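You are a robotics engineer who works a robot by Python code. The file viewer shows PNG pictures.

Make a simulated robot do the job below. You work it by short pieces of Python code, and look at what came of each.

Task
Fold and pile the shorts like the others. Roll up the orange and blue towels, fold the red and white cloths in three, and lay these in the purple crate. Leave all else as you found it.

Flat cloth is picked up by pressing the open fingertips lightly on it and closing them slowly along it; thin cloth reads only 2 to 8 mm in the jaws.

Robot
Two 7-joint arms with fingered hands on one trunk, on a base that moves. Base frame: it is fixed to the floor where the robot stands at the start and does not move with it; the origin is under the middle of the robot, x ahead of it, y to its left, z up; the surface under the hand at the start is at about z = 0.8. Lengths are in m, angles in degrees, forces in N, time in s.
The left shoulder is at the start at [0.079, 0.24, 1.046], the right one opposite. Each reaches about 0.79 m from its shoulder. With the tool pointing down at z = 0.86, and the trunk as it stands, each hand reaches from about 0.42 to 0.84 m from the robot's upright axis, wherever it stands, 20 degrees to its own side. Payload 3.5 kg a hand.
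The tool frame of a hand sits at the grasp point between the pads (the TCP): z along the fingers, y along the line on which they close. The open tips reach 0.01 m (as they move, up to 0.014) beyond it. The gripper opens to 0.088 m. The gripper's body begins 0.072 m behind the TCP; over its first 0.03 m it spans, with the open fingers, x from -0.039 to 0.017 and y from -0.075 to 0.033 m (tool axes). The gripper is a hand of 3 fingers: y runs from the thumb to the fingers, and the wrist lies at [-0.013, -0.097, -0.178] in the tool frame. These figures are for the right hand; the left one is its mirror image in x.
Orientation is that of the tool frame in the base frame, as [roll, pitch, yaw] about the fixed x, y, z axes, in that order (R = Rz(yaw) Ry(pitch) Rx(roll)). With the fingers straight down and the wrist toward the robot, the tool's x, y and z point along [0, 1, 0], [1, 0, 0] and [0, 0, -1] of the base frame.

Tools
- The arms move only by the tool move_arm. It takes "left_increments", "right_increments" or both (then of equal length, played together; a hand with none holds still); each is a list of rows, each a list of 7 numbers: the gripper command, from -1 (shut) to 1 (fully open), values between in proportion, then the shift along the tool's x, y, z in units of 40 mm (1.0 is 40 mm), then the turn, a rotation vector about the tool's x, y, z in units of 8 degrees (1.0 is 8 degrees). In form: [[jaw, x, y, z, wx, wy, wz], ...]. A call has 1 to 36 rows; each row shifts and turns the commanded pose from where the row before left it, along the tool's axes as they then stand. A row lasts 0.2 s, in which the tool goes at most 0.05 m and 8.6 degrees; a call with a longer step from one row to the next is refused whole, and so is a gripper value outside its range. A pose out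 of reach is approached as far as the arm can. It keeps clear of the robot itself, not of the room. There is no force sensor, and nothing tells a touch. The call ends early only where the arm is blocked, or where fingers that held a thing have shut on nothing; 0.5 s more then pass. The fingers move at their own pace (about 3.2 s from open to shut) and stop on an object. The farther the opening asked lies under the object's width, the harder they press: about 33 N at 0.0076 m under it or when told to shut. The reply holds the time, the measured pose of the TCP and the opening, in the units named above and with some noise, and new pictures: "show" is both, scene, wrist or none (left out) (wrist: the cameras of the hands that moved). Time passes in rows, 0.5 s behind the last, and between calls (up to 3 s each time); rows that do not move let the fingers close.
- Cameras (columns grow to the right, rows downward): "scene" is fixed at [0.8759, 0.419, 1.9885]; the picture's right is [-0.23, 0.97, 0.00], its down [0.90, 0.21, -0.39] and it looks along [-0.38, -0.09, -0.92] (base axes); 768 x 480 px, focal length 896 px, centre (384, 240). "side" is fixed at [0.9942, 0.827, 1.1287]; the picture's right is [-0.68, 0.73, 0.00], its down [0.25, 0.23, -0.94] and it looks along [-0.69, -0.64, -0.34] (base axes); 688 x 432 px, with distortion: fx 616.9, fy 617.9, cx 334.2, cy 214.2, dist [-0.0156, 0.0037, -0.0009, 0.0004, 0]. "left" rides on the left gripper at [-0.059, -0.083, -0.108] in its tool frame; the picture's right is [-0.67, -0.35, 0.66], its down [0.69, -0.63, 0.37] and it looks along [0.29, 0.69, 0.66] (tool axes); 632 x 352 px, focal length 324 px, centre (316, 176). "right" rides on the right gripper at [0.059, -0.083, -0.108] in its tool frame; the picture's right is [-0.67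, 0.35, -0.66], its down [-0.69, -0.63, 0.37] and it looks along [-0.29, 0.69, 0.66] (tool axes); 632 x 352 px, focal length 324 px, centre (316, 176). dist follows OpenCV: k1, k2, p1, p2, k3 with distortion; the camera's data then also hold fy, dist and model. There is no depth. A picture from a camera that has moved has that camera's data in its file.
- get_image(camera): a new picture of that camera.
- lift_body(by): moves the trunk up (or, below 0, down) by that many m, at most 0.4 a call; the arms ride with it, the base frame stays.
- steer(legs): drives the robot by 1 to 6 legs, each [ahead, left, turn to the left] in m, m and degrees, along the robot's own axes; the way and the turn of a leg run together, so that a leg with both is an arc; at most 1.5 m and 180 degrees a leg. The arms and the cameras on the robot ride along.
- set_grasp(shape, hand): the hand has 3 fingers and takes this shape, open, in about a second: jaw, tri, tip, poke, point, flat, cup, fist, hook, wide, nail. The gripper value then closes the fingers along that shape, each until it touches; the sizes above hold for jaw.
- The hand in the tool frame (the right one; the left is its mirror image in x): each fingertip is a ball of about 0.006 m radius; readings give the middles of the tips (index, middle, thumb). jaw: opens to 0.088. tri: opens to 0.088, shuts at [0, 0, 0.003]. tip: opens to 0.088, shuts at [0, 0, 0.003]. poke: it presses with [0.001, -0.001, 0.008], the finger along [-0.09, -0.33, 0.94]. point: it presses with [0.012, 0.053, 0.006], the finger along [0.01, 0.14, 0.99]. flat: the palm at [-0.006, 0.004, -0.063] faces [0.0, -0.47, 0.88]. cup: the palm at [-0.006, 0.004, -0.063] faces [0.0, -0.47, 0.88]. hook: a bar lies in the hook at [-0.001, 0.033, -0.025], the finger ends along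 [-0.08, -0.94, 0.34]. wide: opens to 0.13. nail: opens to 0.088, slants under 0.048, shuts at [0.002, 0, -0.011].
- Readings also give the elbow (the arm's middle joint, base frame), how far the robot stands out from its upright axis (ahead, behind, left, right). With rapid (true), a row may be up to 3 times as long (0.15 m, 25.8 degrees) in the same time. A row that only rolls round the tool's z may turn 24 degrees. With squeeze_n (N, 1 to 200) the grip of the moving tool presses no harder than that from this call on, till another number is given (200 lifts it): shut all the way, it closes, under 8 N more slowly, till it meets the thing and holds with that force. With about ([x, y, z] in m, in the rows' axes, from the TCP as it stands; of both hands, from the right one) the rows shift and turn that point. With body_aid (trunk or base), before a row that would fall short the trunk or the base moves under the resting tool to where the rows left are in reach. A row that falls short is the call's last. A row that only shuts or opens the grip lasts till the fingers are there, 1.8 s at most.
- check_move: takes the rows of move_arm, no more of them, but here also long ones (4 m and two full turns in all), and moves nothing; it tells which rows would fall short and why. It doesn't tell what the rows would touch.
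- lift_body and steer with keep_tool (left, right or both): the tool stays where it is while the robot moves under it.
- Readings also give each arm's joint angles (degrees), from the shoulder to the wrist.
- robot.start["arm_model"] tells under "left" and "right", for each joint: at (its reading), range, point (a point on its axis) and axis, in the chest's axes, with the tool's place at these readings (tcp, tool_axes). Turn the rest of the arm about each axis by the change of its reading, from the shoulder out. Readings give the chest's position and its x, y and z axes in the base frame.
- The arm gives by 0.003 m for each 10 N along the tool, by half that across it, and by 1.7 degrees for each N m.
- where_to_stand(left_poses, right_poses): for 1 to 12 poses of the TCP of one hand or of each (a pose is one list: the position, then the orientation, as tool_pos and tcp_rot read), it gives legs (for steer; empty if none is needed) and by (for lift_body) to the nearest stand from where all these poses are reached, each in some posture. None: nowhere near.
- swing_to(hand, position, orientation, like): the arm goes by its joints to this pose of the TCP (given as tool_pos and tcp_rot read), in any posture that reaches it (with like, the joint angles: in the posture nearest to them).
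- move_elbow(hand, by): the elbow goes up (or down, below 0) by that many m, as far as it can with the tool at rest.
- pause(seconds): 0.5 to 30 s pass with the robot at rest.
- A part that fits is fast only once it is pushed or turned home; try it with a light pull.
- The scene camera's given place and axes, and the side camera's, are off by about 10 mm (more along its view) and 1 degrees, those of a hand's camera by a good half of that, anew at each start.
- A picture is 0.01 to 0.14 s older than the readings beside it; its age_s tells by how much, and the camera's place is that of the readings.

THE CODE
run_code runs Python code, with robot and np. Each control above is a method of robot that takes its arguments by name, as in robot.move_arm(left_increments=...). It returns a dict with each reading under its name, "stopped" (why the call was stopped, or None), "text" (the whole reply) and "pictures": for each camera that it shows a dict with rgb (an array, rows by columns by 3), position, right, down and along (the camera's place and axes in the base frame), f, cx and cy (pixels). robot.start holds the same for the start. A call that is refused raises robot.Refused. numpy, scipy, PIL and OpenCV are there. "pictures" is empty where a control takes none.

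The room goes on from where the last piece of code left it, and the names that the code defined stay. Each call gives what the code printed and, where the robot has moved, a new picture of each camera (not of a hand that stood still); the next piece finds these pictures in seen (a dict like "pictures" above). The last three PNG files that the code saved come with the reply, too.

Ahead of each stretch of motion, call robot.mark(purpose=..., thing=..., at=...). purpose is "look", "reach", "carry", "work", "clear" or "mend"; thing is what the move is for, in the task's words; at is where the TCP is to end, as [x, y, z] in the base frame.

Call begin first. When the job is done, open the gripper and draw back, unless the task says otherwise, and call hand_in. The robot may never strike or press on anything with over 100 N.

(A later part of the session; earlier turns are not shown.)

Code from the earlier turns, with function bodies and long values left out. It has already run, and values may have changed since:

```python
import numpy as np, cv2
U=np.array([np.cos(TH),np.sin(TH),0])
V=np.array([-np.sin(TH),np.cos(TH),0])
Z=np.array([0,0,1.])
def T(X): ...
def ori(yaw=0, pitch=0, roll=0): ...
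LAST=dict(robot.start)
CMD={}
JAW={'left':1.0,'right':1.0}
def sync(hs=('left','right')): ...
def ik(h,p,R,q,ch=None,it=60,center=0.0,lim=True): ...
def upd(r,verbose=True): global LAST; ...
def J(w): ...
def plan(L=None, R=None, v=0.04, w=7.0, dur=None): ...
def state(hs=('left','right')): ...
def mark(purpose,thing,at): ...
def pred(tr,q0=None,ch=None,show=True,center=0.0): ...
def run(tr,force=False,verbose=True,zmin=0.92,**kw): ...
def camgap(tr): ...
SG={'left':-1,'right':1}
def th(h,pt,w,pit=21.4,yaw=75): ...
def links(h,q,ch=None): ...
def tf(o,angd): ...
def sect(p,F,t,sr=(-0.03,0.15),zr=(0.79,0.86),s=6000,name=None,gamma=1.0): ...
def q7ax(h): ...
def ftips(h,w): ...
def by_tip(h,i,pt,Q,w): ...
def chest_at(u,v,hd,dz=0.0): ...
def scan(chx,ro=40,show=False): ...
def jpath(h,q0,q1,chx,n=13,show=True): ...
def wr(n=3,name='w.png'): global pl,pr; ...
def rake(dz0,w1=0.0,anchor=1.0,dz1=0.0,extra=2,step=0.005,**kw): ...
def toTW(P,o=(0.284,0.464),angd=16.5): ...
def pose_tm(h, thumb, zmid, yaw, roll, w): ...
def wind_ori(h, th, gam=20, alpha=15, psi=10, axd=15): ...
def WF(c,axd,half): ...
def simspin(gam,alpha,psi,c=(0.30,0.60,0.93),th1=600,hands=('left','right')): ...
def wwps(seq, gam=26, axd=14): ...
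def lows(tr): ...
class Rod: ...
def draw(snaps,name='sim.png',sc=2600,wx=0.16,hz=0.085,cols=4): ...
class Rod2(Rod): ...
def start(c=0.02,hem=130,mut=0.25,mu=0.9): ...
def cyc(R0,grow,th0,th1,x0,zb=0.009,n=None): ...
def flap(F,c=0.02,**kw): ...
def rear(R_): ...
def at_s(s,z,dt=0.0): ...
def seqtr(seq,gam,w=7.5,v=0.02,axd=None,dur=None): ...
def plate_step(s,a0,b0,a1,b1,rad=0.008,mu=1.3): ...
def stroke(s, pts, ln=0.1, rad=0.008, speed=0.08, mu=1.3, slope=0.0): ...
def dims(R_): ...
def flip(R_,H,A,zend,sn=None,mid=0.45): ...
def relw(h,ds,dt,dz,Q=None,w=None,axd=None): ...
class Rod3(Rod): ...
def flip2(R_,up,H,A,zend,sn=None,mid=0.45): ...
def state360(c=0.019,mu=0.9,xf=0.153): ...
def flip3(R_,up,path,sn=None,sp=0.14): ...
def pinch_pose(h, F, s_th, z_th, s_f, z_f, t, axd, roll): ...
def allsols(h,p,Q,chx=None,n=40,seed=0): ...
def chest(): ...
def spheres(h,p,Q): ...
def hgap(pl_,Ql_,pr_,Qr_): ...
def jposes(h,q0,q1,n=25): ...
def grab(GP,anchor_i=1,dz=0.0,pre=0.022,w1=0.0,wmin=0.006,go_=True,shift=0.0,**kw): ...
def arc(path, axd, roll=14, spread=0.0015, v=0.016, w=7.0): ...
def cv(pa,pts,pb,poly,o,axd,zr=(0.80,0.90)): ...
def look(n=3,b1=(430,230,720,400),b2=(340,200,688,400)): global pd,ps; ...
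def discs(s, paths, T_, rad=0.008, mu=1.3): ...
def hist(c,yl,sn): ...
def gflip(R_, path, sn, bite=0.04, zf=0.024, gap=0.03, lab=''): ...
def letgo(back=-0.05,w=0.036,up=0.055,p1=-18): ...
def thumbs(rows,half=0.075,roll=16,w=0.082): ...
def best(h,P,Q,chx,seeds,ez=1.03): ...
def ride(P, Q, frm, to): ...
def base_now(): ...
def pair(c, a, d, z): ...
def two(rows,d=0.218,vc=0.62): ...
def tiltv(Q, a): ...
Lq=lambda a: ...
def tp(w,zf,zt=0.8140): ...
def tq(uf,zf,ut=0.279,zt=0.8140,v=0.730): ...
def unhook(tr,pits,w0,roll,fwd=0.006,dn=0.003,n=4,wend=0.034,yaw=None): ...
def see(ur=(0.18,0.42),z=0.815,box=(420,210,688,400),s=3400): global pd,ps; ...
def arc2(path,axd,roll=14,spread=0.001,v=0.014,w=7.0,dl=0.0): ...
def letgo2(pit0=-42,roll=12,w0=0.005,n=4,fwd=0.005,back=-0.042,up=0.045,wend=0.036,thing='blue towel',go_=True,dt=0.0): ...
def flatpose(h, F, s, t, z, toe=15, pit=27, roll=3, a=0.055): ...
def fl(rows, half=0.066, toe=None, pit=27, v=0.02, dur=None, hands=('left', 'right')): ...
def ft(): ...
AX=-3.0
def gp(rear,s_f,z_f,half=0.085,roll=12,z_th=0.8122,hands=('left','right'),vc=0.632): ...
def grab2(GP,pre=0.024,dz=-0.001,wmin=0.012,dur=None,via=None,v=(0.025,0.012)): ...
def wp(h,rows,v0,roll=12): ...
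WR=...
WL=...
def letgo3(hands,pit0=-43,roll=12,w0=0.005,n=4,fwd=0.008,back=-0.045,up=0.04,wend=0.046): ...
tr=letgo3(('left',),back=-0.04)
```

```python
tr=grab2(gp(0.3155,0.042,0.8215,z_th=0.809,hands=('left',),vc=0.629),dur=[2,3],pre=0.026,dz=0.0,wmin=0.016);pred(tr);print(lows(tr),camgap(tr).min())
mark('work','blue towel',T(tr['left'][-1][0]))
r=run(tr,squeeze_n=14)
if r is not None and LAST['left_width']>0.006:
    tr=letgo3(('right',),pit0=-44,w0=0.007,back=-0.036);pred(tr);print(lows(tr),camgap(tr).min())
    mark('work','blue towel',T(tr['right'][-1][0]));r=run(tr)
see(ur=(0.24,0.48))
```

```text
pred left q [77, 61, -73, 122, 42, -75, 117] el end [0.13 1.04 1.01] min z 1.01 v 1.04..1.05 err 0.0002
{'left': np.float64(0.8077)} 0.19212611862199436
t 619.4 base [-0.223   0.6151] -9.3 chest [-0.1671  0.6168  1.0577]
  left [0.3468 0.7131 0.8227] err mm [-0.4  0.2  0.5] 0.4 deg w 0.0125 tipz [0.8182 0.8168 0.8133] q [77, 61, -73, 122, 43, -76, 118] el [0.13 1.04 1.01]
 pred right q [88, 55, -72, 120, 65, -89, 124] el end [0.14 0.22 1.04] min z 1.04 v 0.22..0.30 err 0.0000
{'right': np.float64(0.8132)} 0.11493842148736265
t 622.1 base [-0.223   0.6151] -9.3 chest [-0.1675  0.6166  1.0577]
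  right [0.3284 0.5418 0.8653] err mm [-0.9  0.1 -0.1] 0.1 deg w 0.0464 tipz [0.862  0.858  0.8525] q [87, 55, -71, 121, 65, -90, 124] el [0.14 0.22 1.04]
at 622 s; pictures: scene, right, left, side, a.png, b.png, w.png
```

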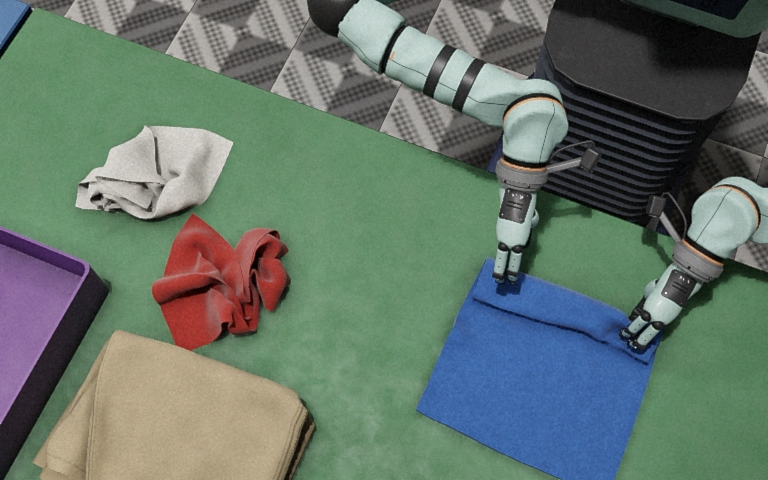

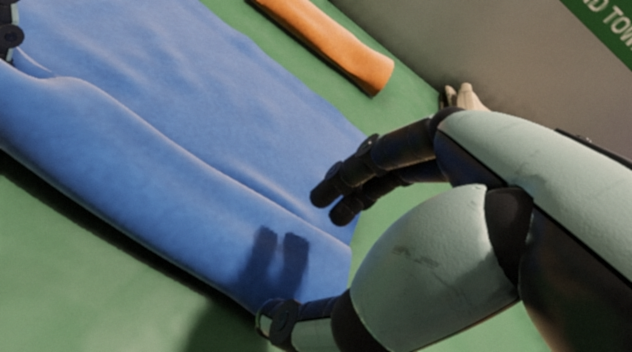

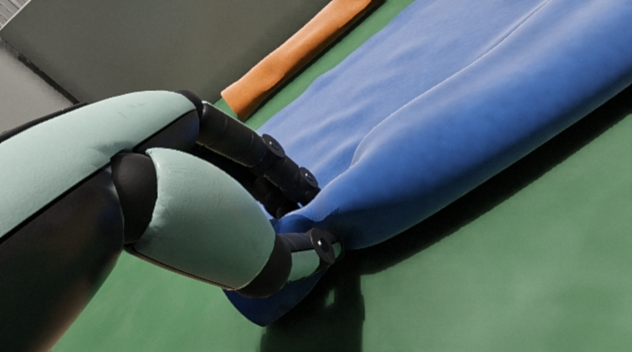

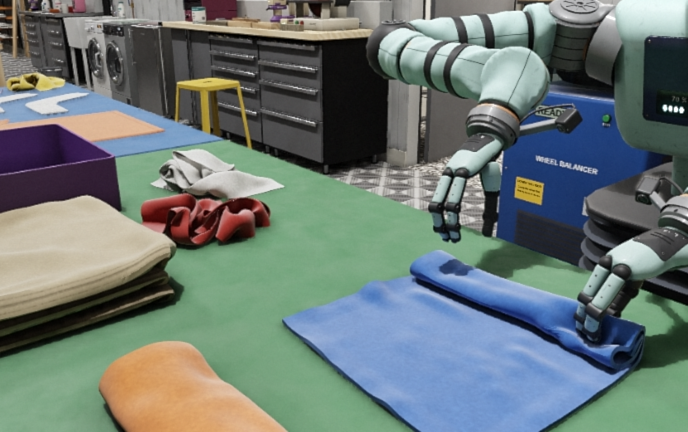

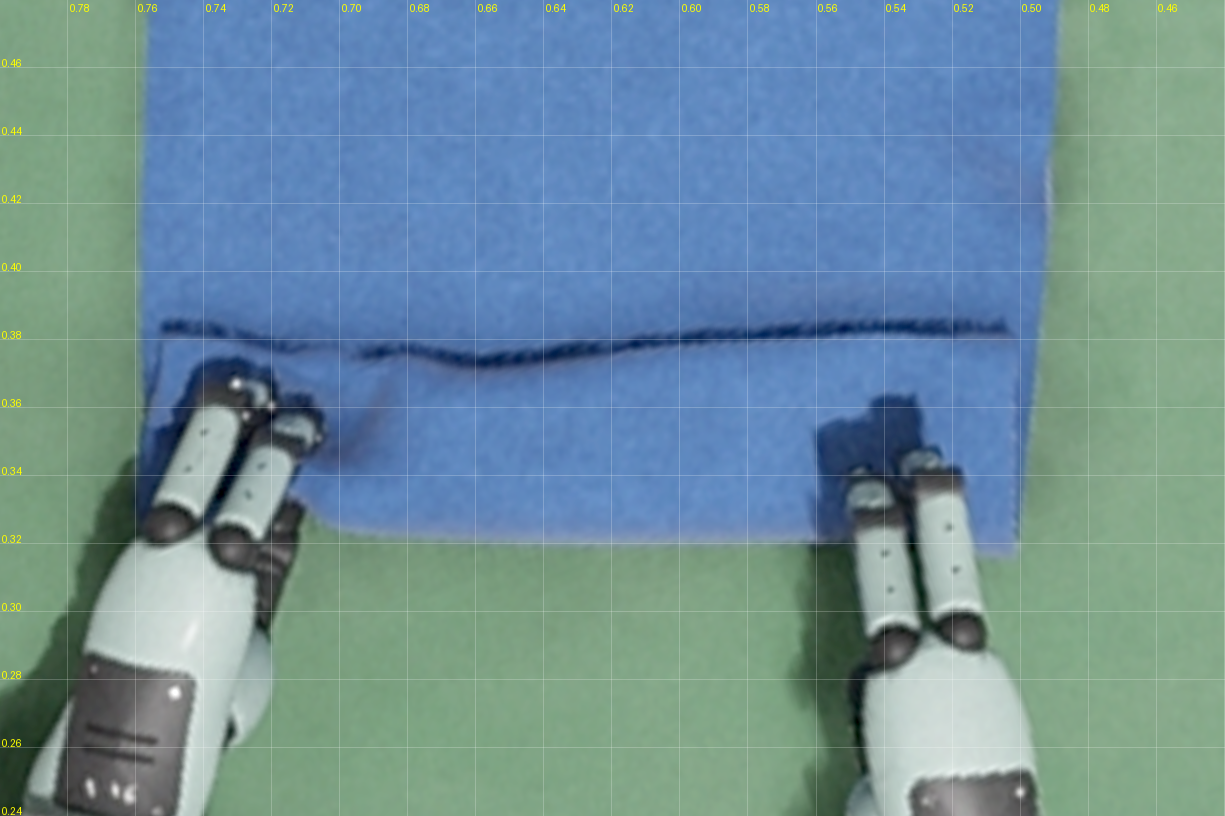

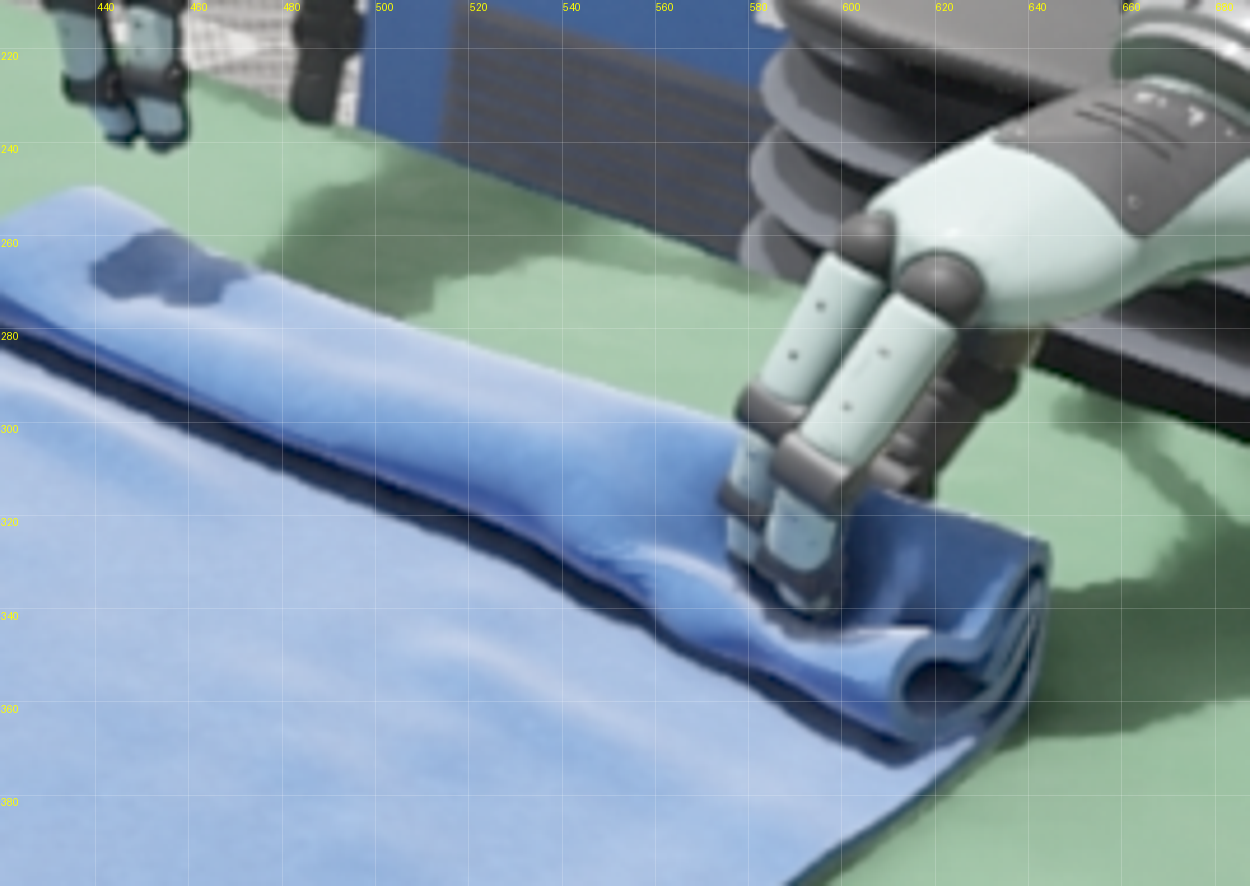

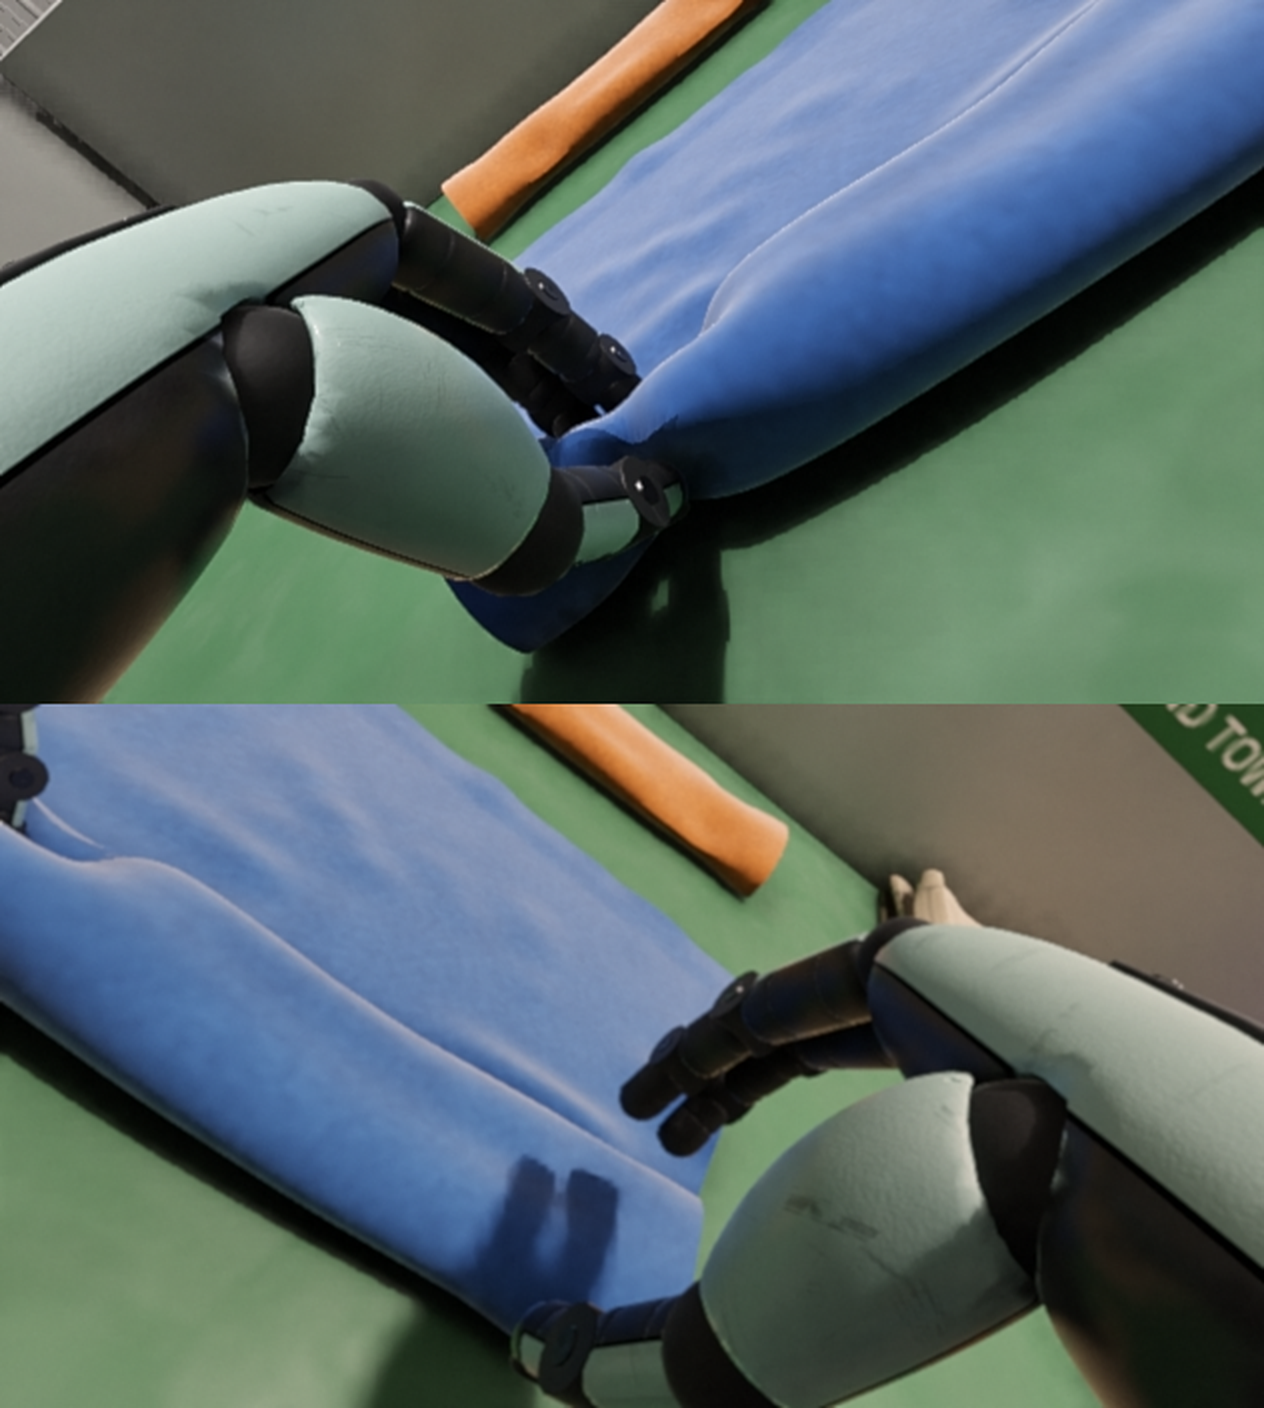

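```python
tr=grab2(gp(0.3245,0.043,0.8215,z_th=0.809,hands=('right',),vc=0.629),dur=[2,3],pre=0.026,dz=0.0,wmin=0.016);pred(tr);print(lows(tr),camgap(tr).min())
mark('work','blue towel',T(tr['right'][-1][0]))
r=run(tr,squeeze_n=14)
if r is not None and LAST['right_width']>0.006:
    sv=dict(CMD)
    r=robot.steer(legs=[[0.085,0,0]],keep_tool='both');upd(r,False);print(r['stopped']);state();sync()
    tr=arc2([(0.002,0.836,7),(0.016,0.847,-8),(0.038,0.851,-24),(0.059,0.847,-36),(0.075,0.839,-42),(0.083,0.833,-43)],AX,roll=12,v=0.011,w=6)
    pred(tr);print(lows(tr));mark('work','blue towel',T(tr['right'][-1][0]));r=run(tr)
see(ur=(0.32,0.60),box=(360,220,660,420))
```

```text
pred right q [81, 51, -75, 117, 46, -86, 125] el end [0.14 0.22 1.  ] min z 1.00 v 0.22..0.22 err 0.0002
{'right': np.float64(0.8077)} 0.09692477145435272
t 626.1 base [-0.223   0.6151] -9.3 chest [-0.1677  0.6166  1.0578]
  right [0.3475 0.5422 0.823 ] err mm [-0.8 -0.   0.7] 0.2 deg w 0.0109 tipz [0.8176 0.8161 0.814 ] q [81, 52, -75, 118, 46, -87, 126] el [0.14 0.22 1.  ]
None
t 628.6 base [-0.1334  0.6134] -9.2 chest [-0.0823  0.6152  1.0568]
  left [0.347  0.7139 0.8229] err mm [-0.2  1.   0.7] 0.5 deg w 0.0122 tipz [0.8184 0.817  0.8135] q [73, 64, -75, 139, 43, -93, 130] el [0.2  1.05 1.  ]
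  right [0.3479 0.5431 0.8228] err mm [-0.4  0.9  0.5] 0.3 deg w 0.0106 tipz [0.8174 0.816  0.8138] q [78, 52, -76, 135, 49, -106, 140] el [0.22 0.21 0.99]
 pred left q [95, 45, -76, 71, 131, -98, 80] el end [0.27 0.95 1.05] min z 1.02 v 0.95..1.05 err 0.0000
 pred right q [92, 41, -69, 72, 127, -101, 91] el end [0.26 0.29 1.03] min z 1.00 v 0.21..0.29 err 0.0003
{'left': np.float64(0.8155), 'right': np.float64(0.8155)}
t 631.4 base [-0.1335  0.6134] -9.2 chest [-0.0807  0.6149  1.0567]
  left [0.4347 0.7096 0.8333] err mm [-0.2 -0.7  0.3] 0.3 deg w 0.008 tipz [0.8205 0.8177 0.8342] q [94, 46, -74, 73, 130, -99, 82] el [0.27 0.95 1.05]
  right [0.4256 0.538  0.8334] err mm [-0.3  0.1  0.4] 0.4 deg w 0.0048 tipz [0.8222 0.8196 0.8331] q [92, 42, -68, 74, 126, -102, 92] el [0.26 0.28 1.03]
at 631 s; pictures: scene, right, left, side, a.png, b.png, w.png
```

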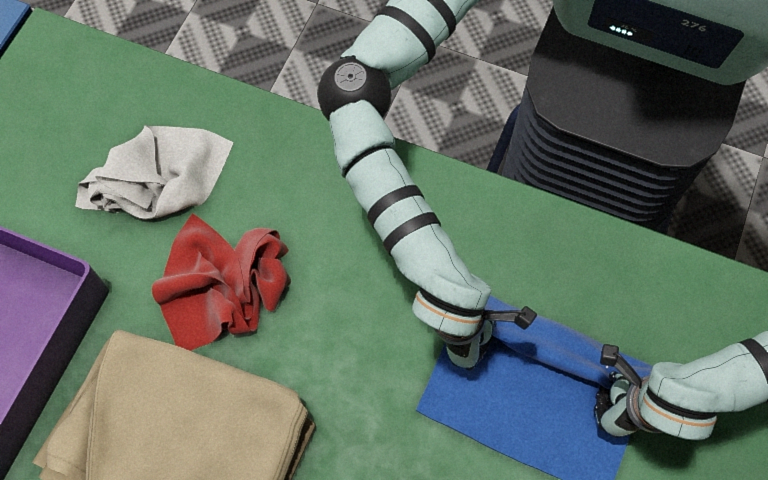

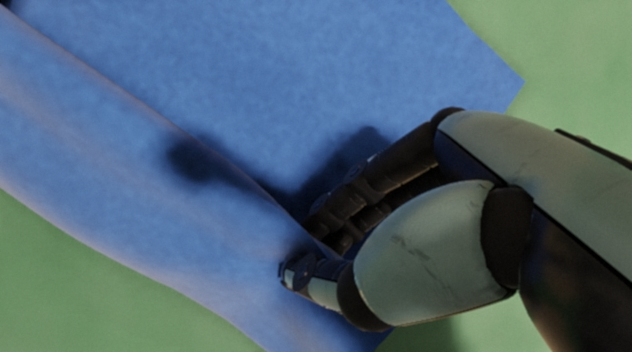

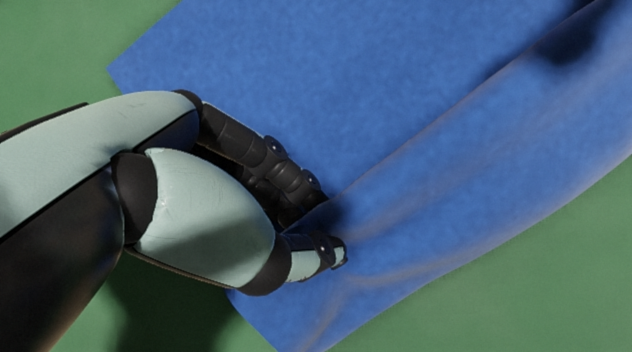

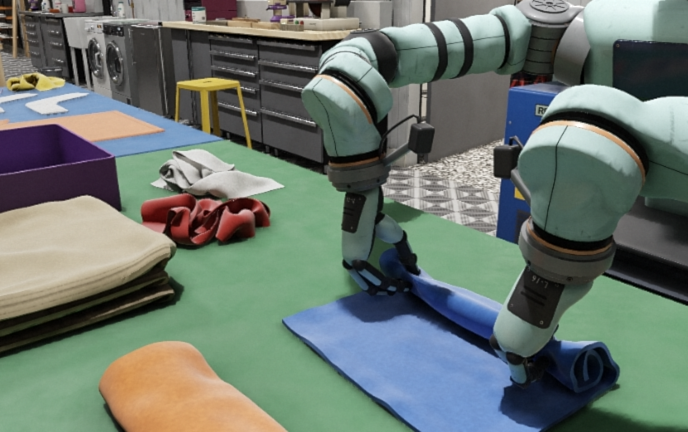

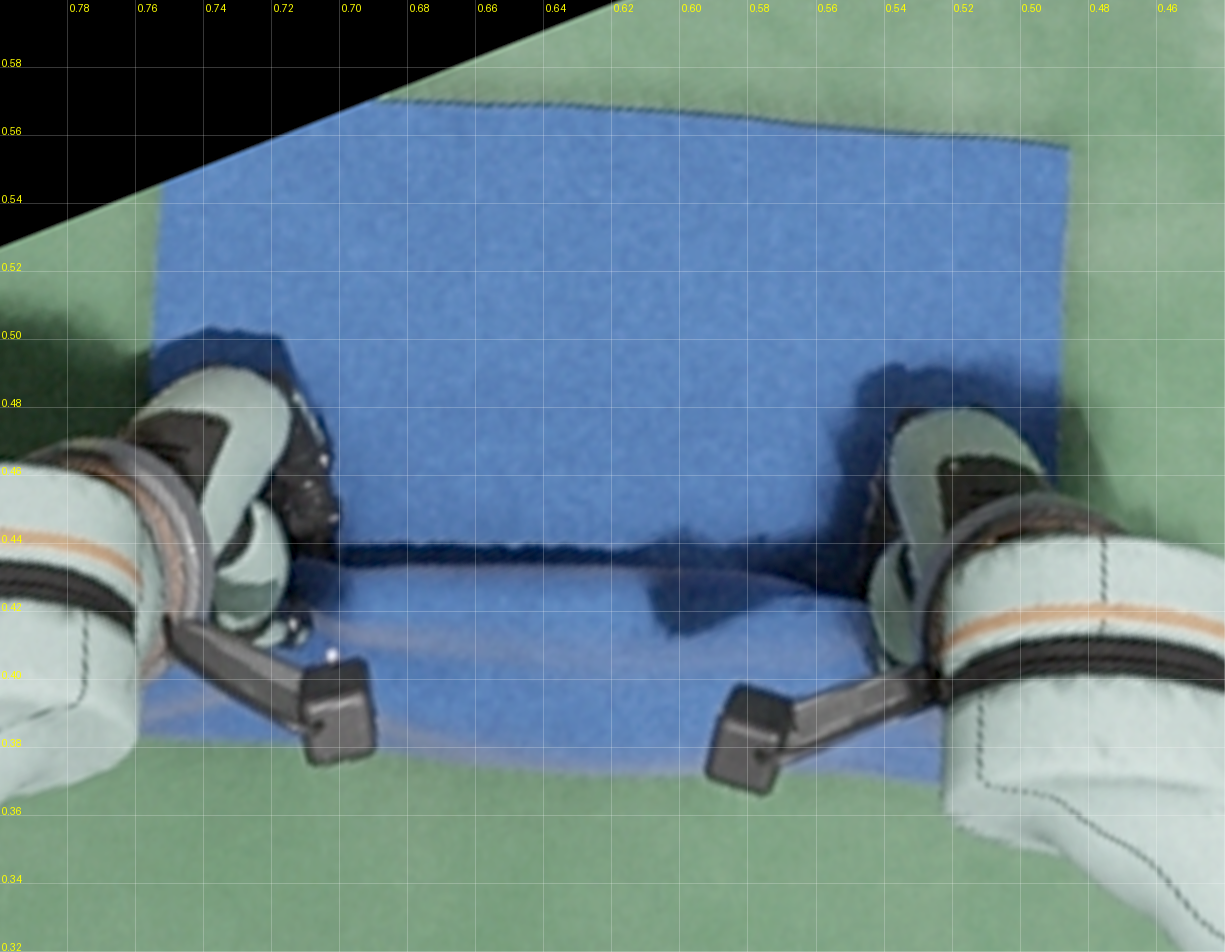

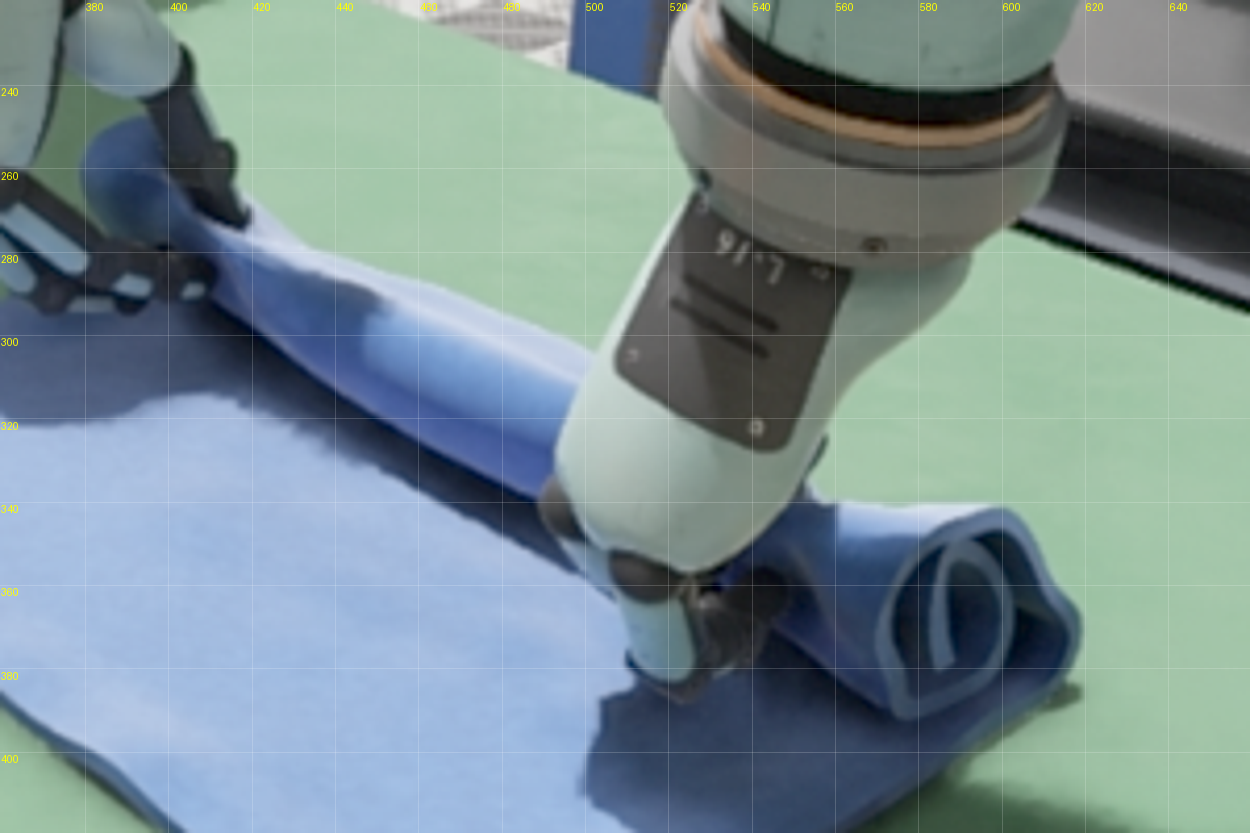

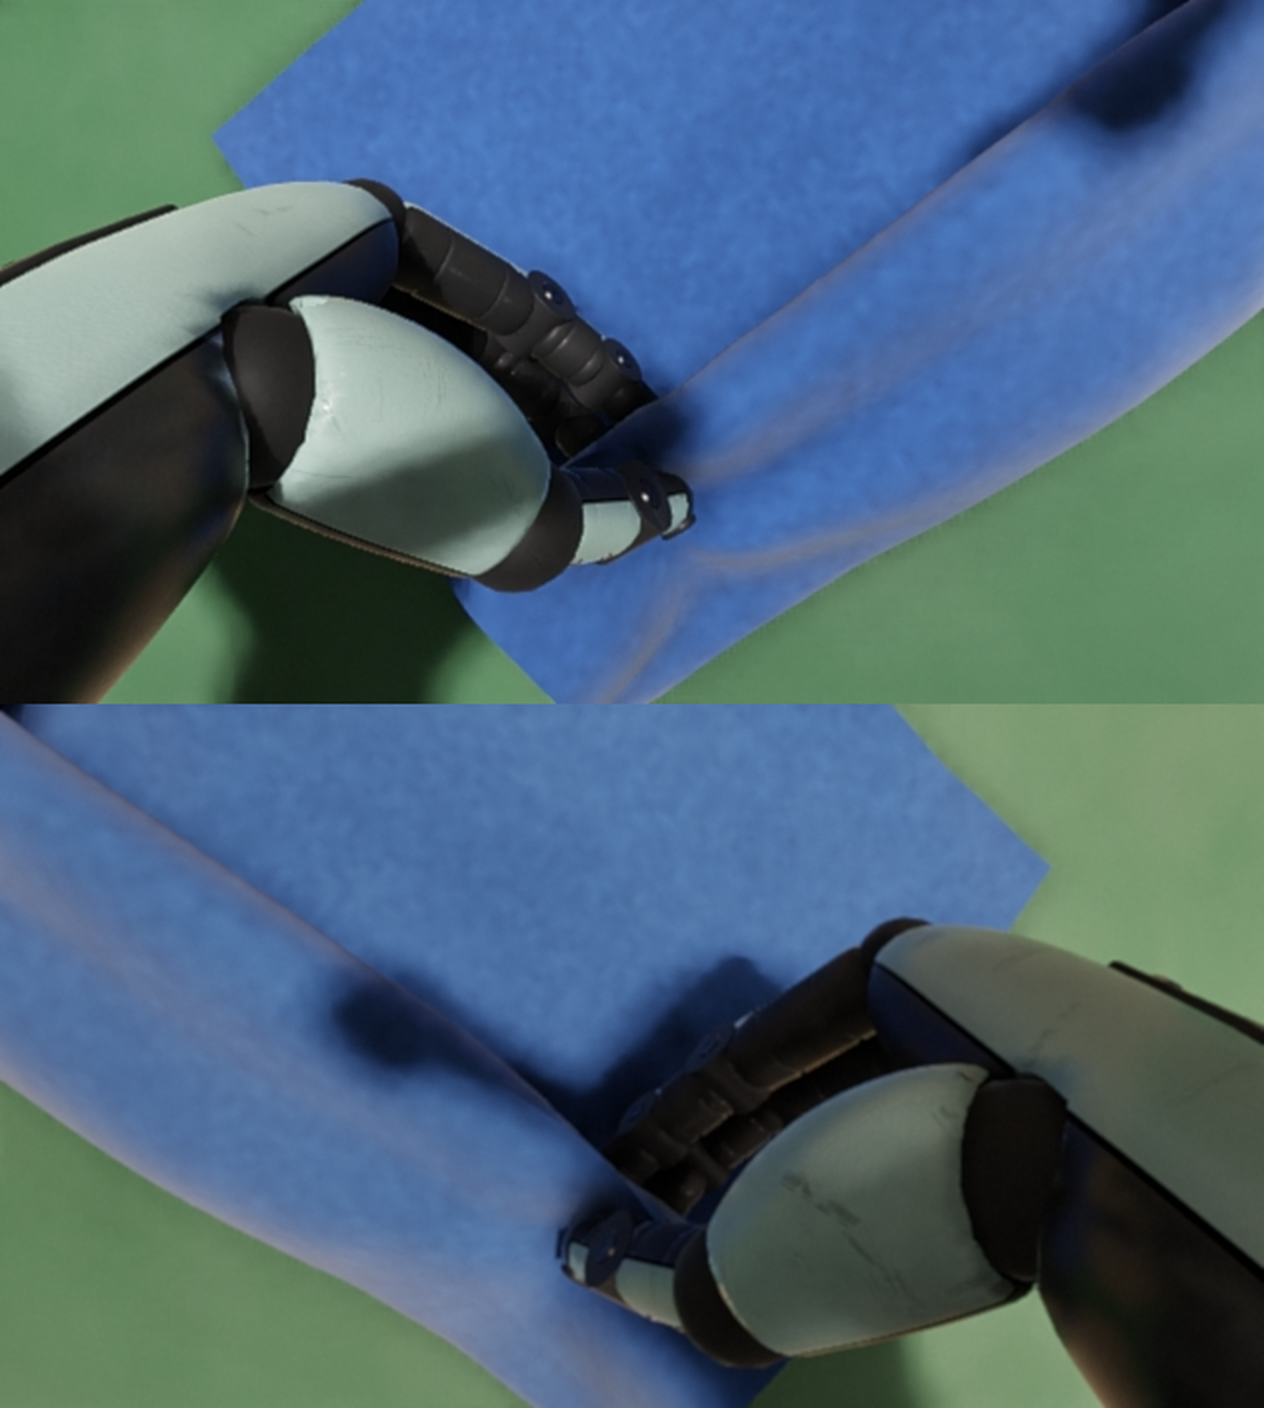

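```python
mark('work','blue towel',(0.40,0.538,0.87))
r=robot.steer(legs=[[0.06,0,0]],keep_tool='both');upd(r,False);print(r['stopped']);sync();state()
tr=letgo3(('right',),pit0=-43,w0=0.006,back=-0.036,up=0.048,wend=0.05);pred(tr);print(lows(tr),camgap(tr).min())
r=run(tr)
see(ur=(0.32,0.60),box=(360,220,660,420))
```

```text
None
t 633.8 base [-0.0742  0.613 ] -9.3 chest [-0.0217  0.6141  1.0567]
  left [0.4341 0.7104 0.8328] err mm [0. 0. 0.] 0.0 deg w 0.0077 tipz [0.82   0.8193 0.8322] q [92, 54, -75, 92, 128, -94, 91] el [0.31 0.99 1.06]
  right [0.4253 0.5383 0.833 ] err mm [0. 0. 0.] 0.0 deg w 0.0048 tipz [0.8218 0.8193 0.8327] q [90, 49, -70, 93, 125, -98, 102] el [0.3  0.25 1.04]
 pred right q [90, 57, -73, 137, 71, -104, 140] el end [0.29 0.21 1.05] min z 1.04 v 0.21..0.24 err 0.0000
{'right': np.float64(0.8186)} 0.09978289176882418
t 636.3 base [-0.0742  0.613 ] -9.3 chest [-0.0223  0.614   1.0567]
  right [0.3973 0.5395 0.878 ] err mm [-0.2 -0.2 -0.3] 0.3 deg w 0.0502 tipz [0.8736 0.8712 0.8651] q [89, 58, -72, 138, 72, -105, 140] el [0.28 0.21 1.05]
at 636 s; pictures: scene, right, side, a.png, b.png, w.png
```

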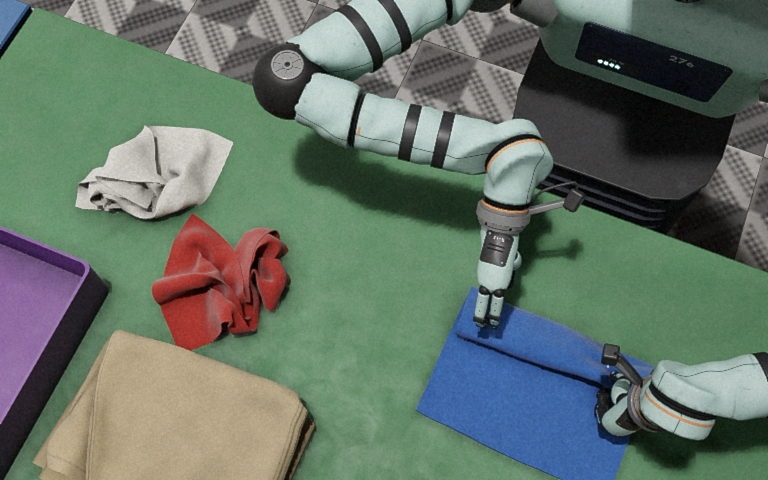

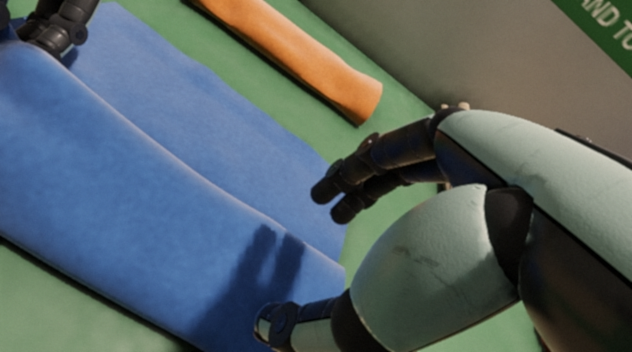

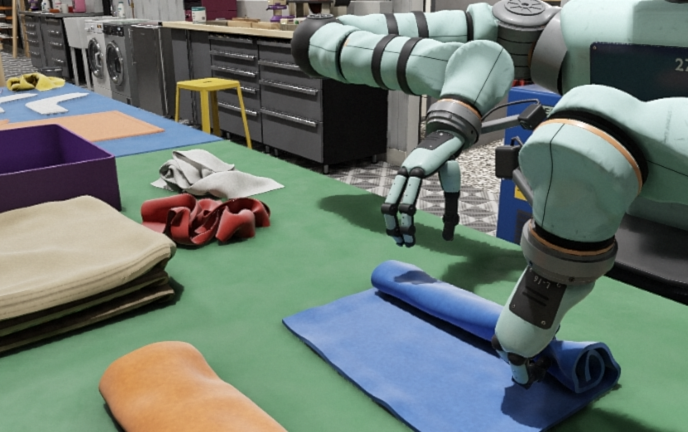

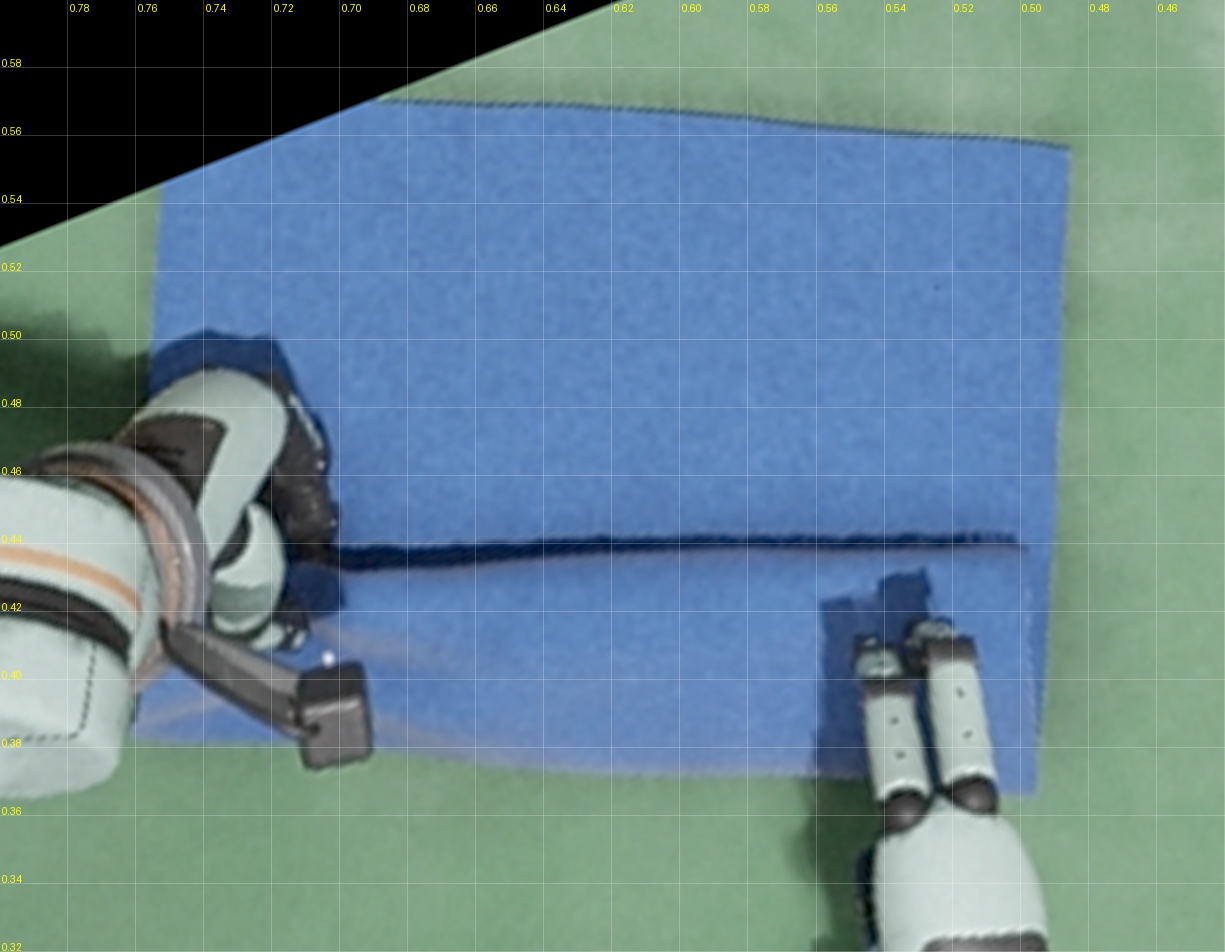

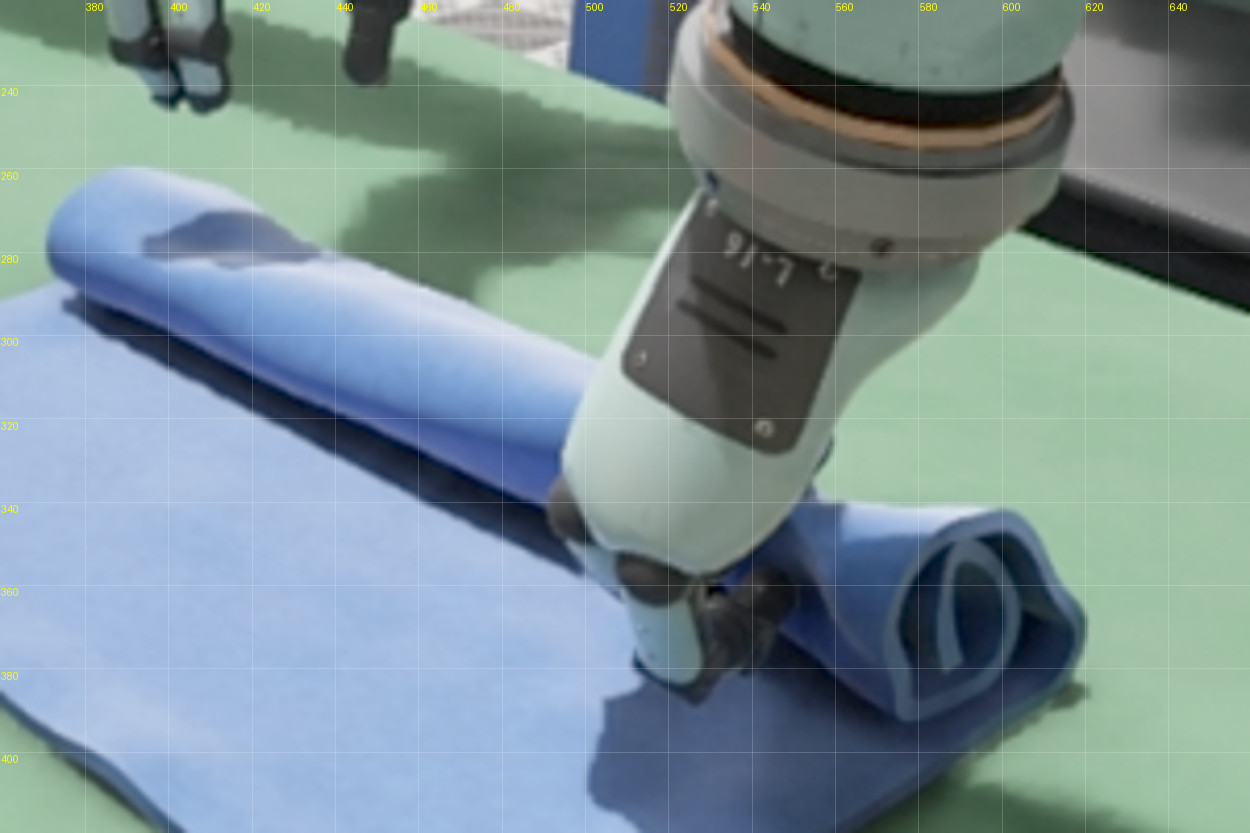

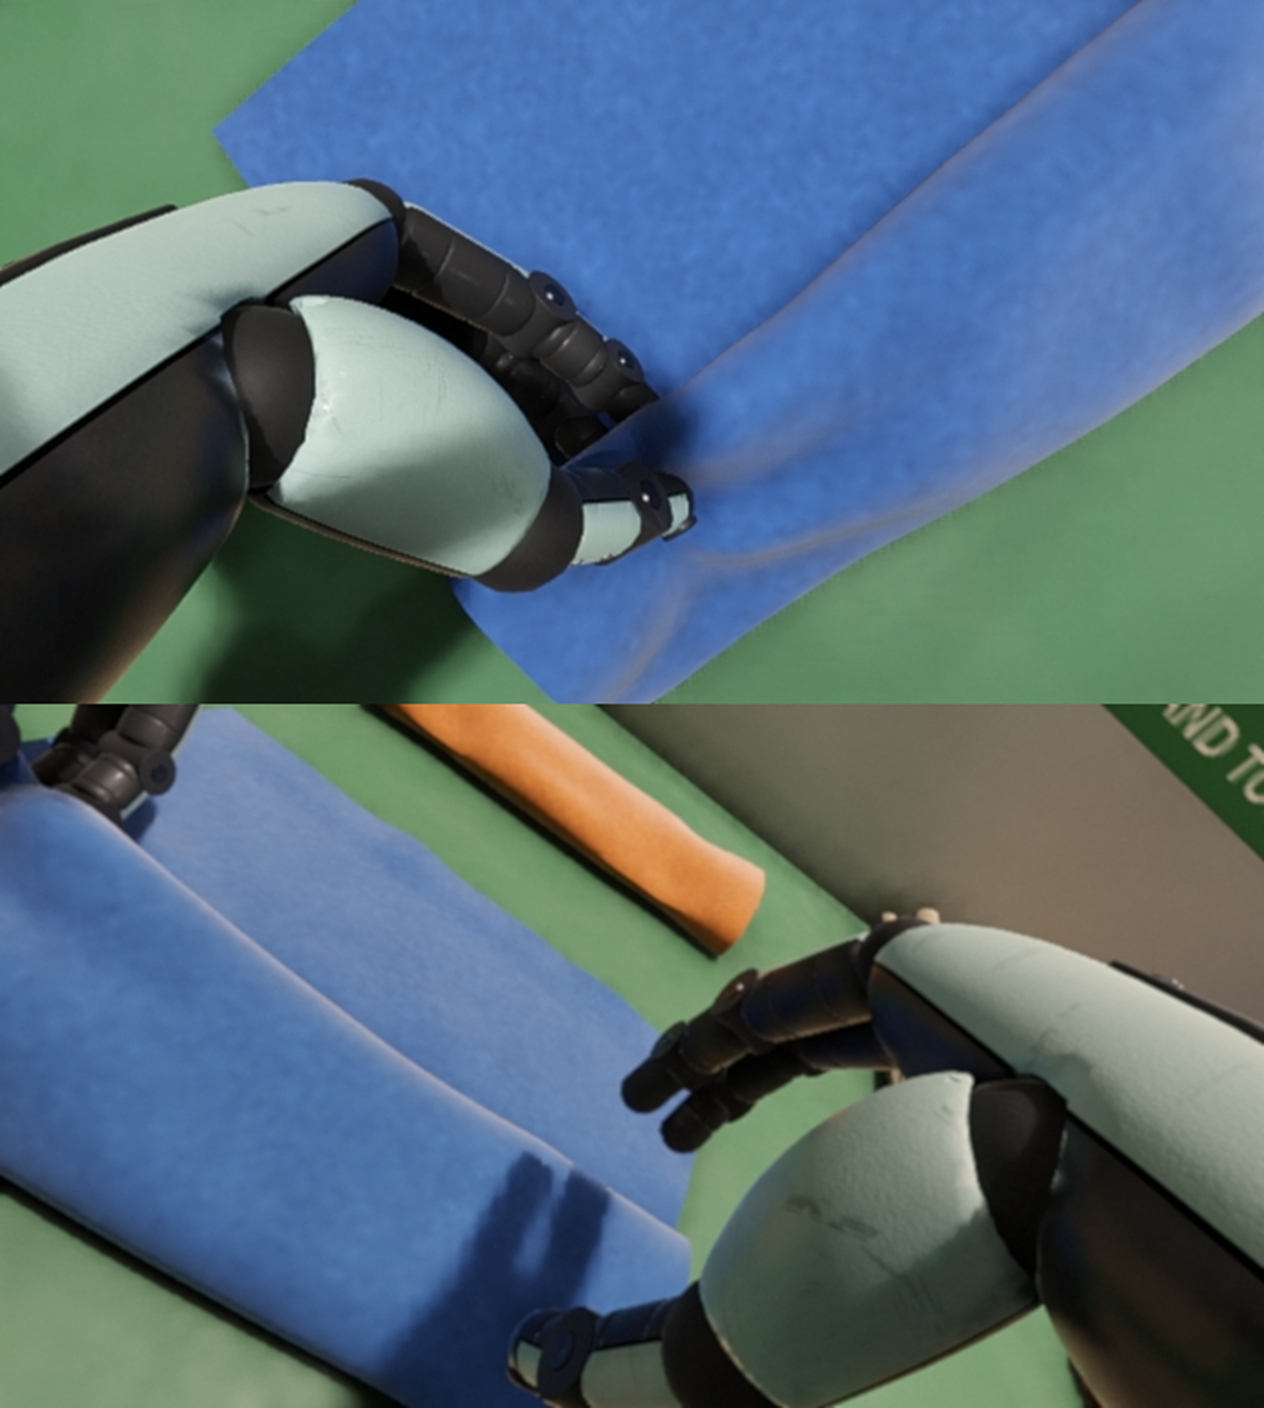

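```python
tr=grab2(gp(0.3755,0.052,0.8225,z_th=0.8105,hands=('right',),vc=0.626),dur=[2,3],pre=0.032,dz=0.0,wmin=0.02);q=pred(tr);print(lows(tr),camgap(tr).min())
def q4max(tr):
    out={}
    for h,x in tr.items():
        q=np.array(LAST[h+'_joint angles'],float);m=0
        for p,Q,j in x: q,e,el,_=ik(h,p,Q,q,chest(),it=20);m=max(m,q[3])
        out[h]=round(m,1)
    return out
print(q4max(tr))
if max(q4max(tr).values())<141:
    mark('work','blue towel',T(tr['right'][-1][0]))
    r=run(tr,squeeze_n=14)
    if r is not None and LAST['right_width']>0.006:
        tr=letgo3(('left',),pit0=-43,w0=0.008,back=-0.026,up=0.048,wend=0.05);pred(tr);print(lows(tr),camgap(tr).min(),q4max(tr))
        if max(q4max(tr).values())<141.5: mark('work','blue towel',T(tr['left'][-1][0]));r=run(tr)
see(ur=(0.32,0.60),box=(360,220,660,420))
```

```text
pred right q [82, 54, -79, 134, 53, -103, 141] el end [0.28 0.21 1.01] min z 1.00 v 0.21..0.21 err 0.0003
{'right': np.float64(0.8093)} 0.18817055101436647
{'right': np.float64(139.1)}
t 640.8 base [-0.0742  0.613 ] -9.3 chest [-0.0225  0.6141  1.0567]
  right [0.4062 0.5385 0.8242] err mm [-0.2 -0.3  0.7] 0.1 deg w 0.0125 tipz [0.8187 0.8163 0.8165] q [81, 54, -78, 135, 53, -104, 141] el [0.28 0.21 1.01]
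 pred left q [86, 68, -71, 137, 66, -87, 124] el end [0.26 1.05 1.06] min z 1.06 v 0.99..1.05 err 0.0000
{'left': np.float64(0.8183)} 0.11875584262940155 {'left': np.float64(136.5)}
NOT RUN: elbow at panel [0.31 0.99 1.06]
at 641 s; pictures: scene, right, side, a.png, b.png, w.png
```

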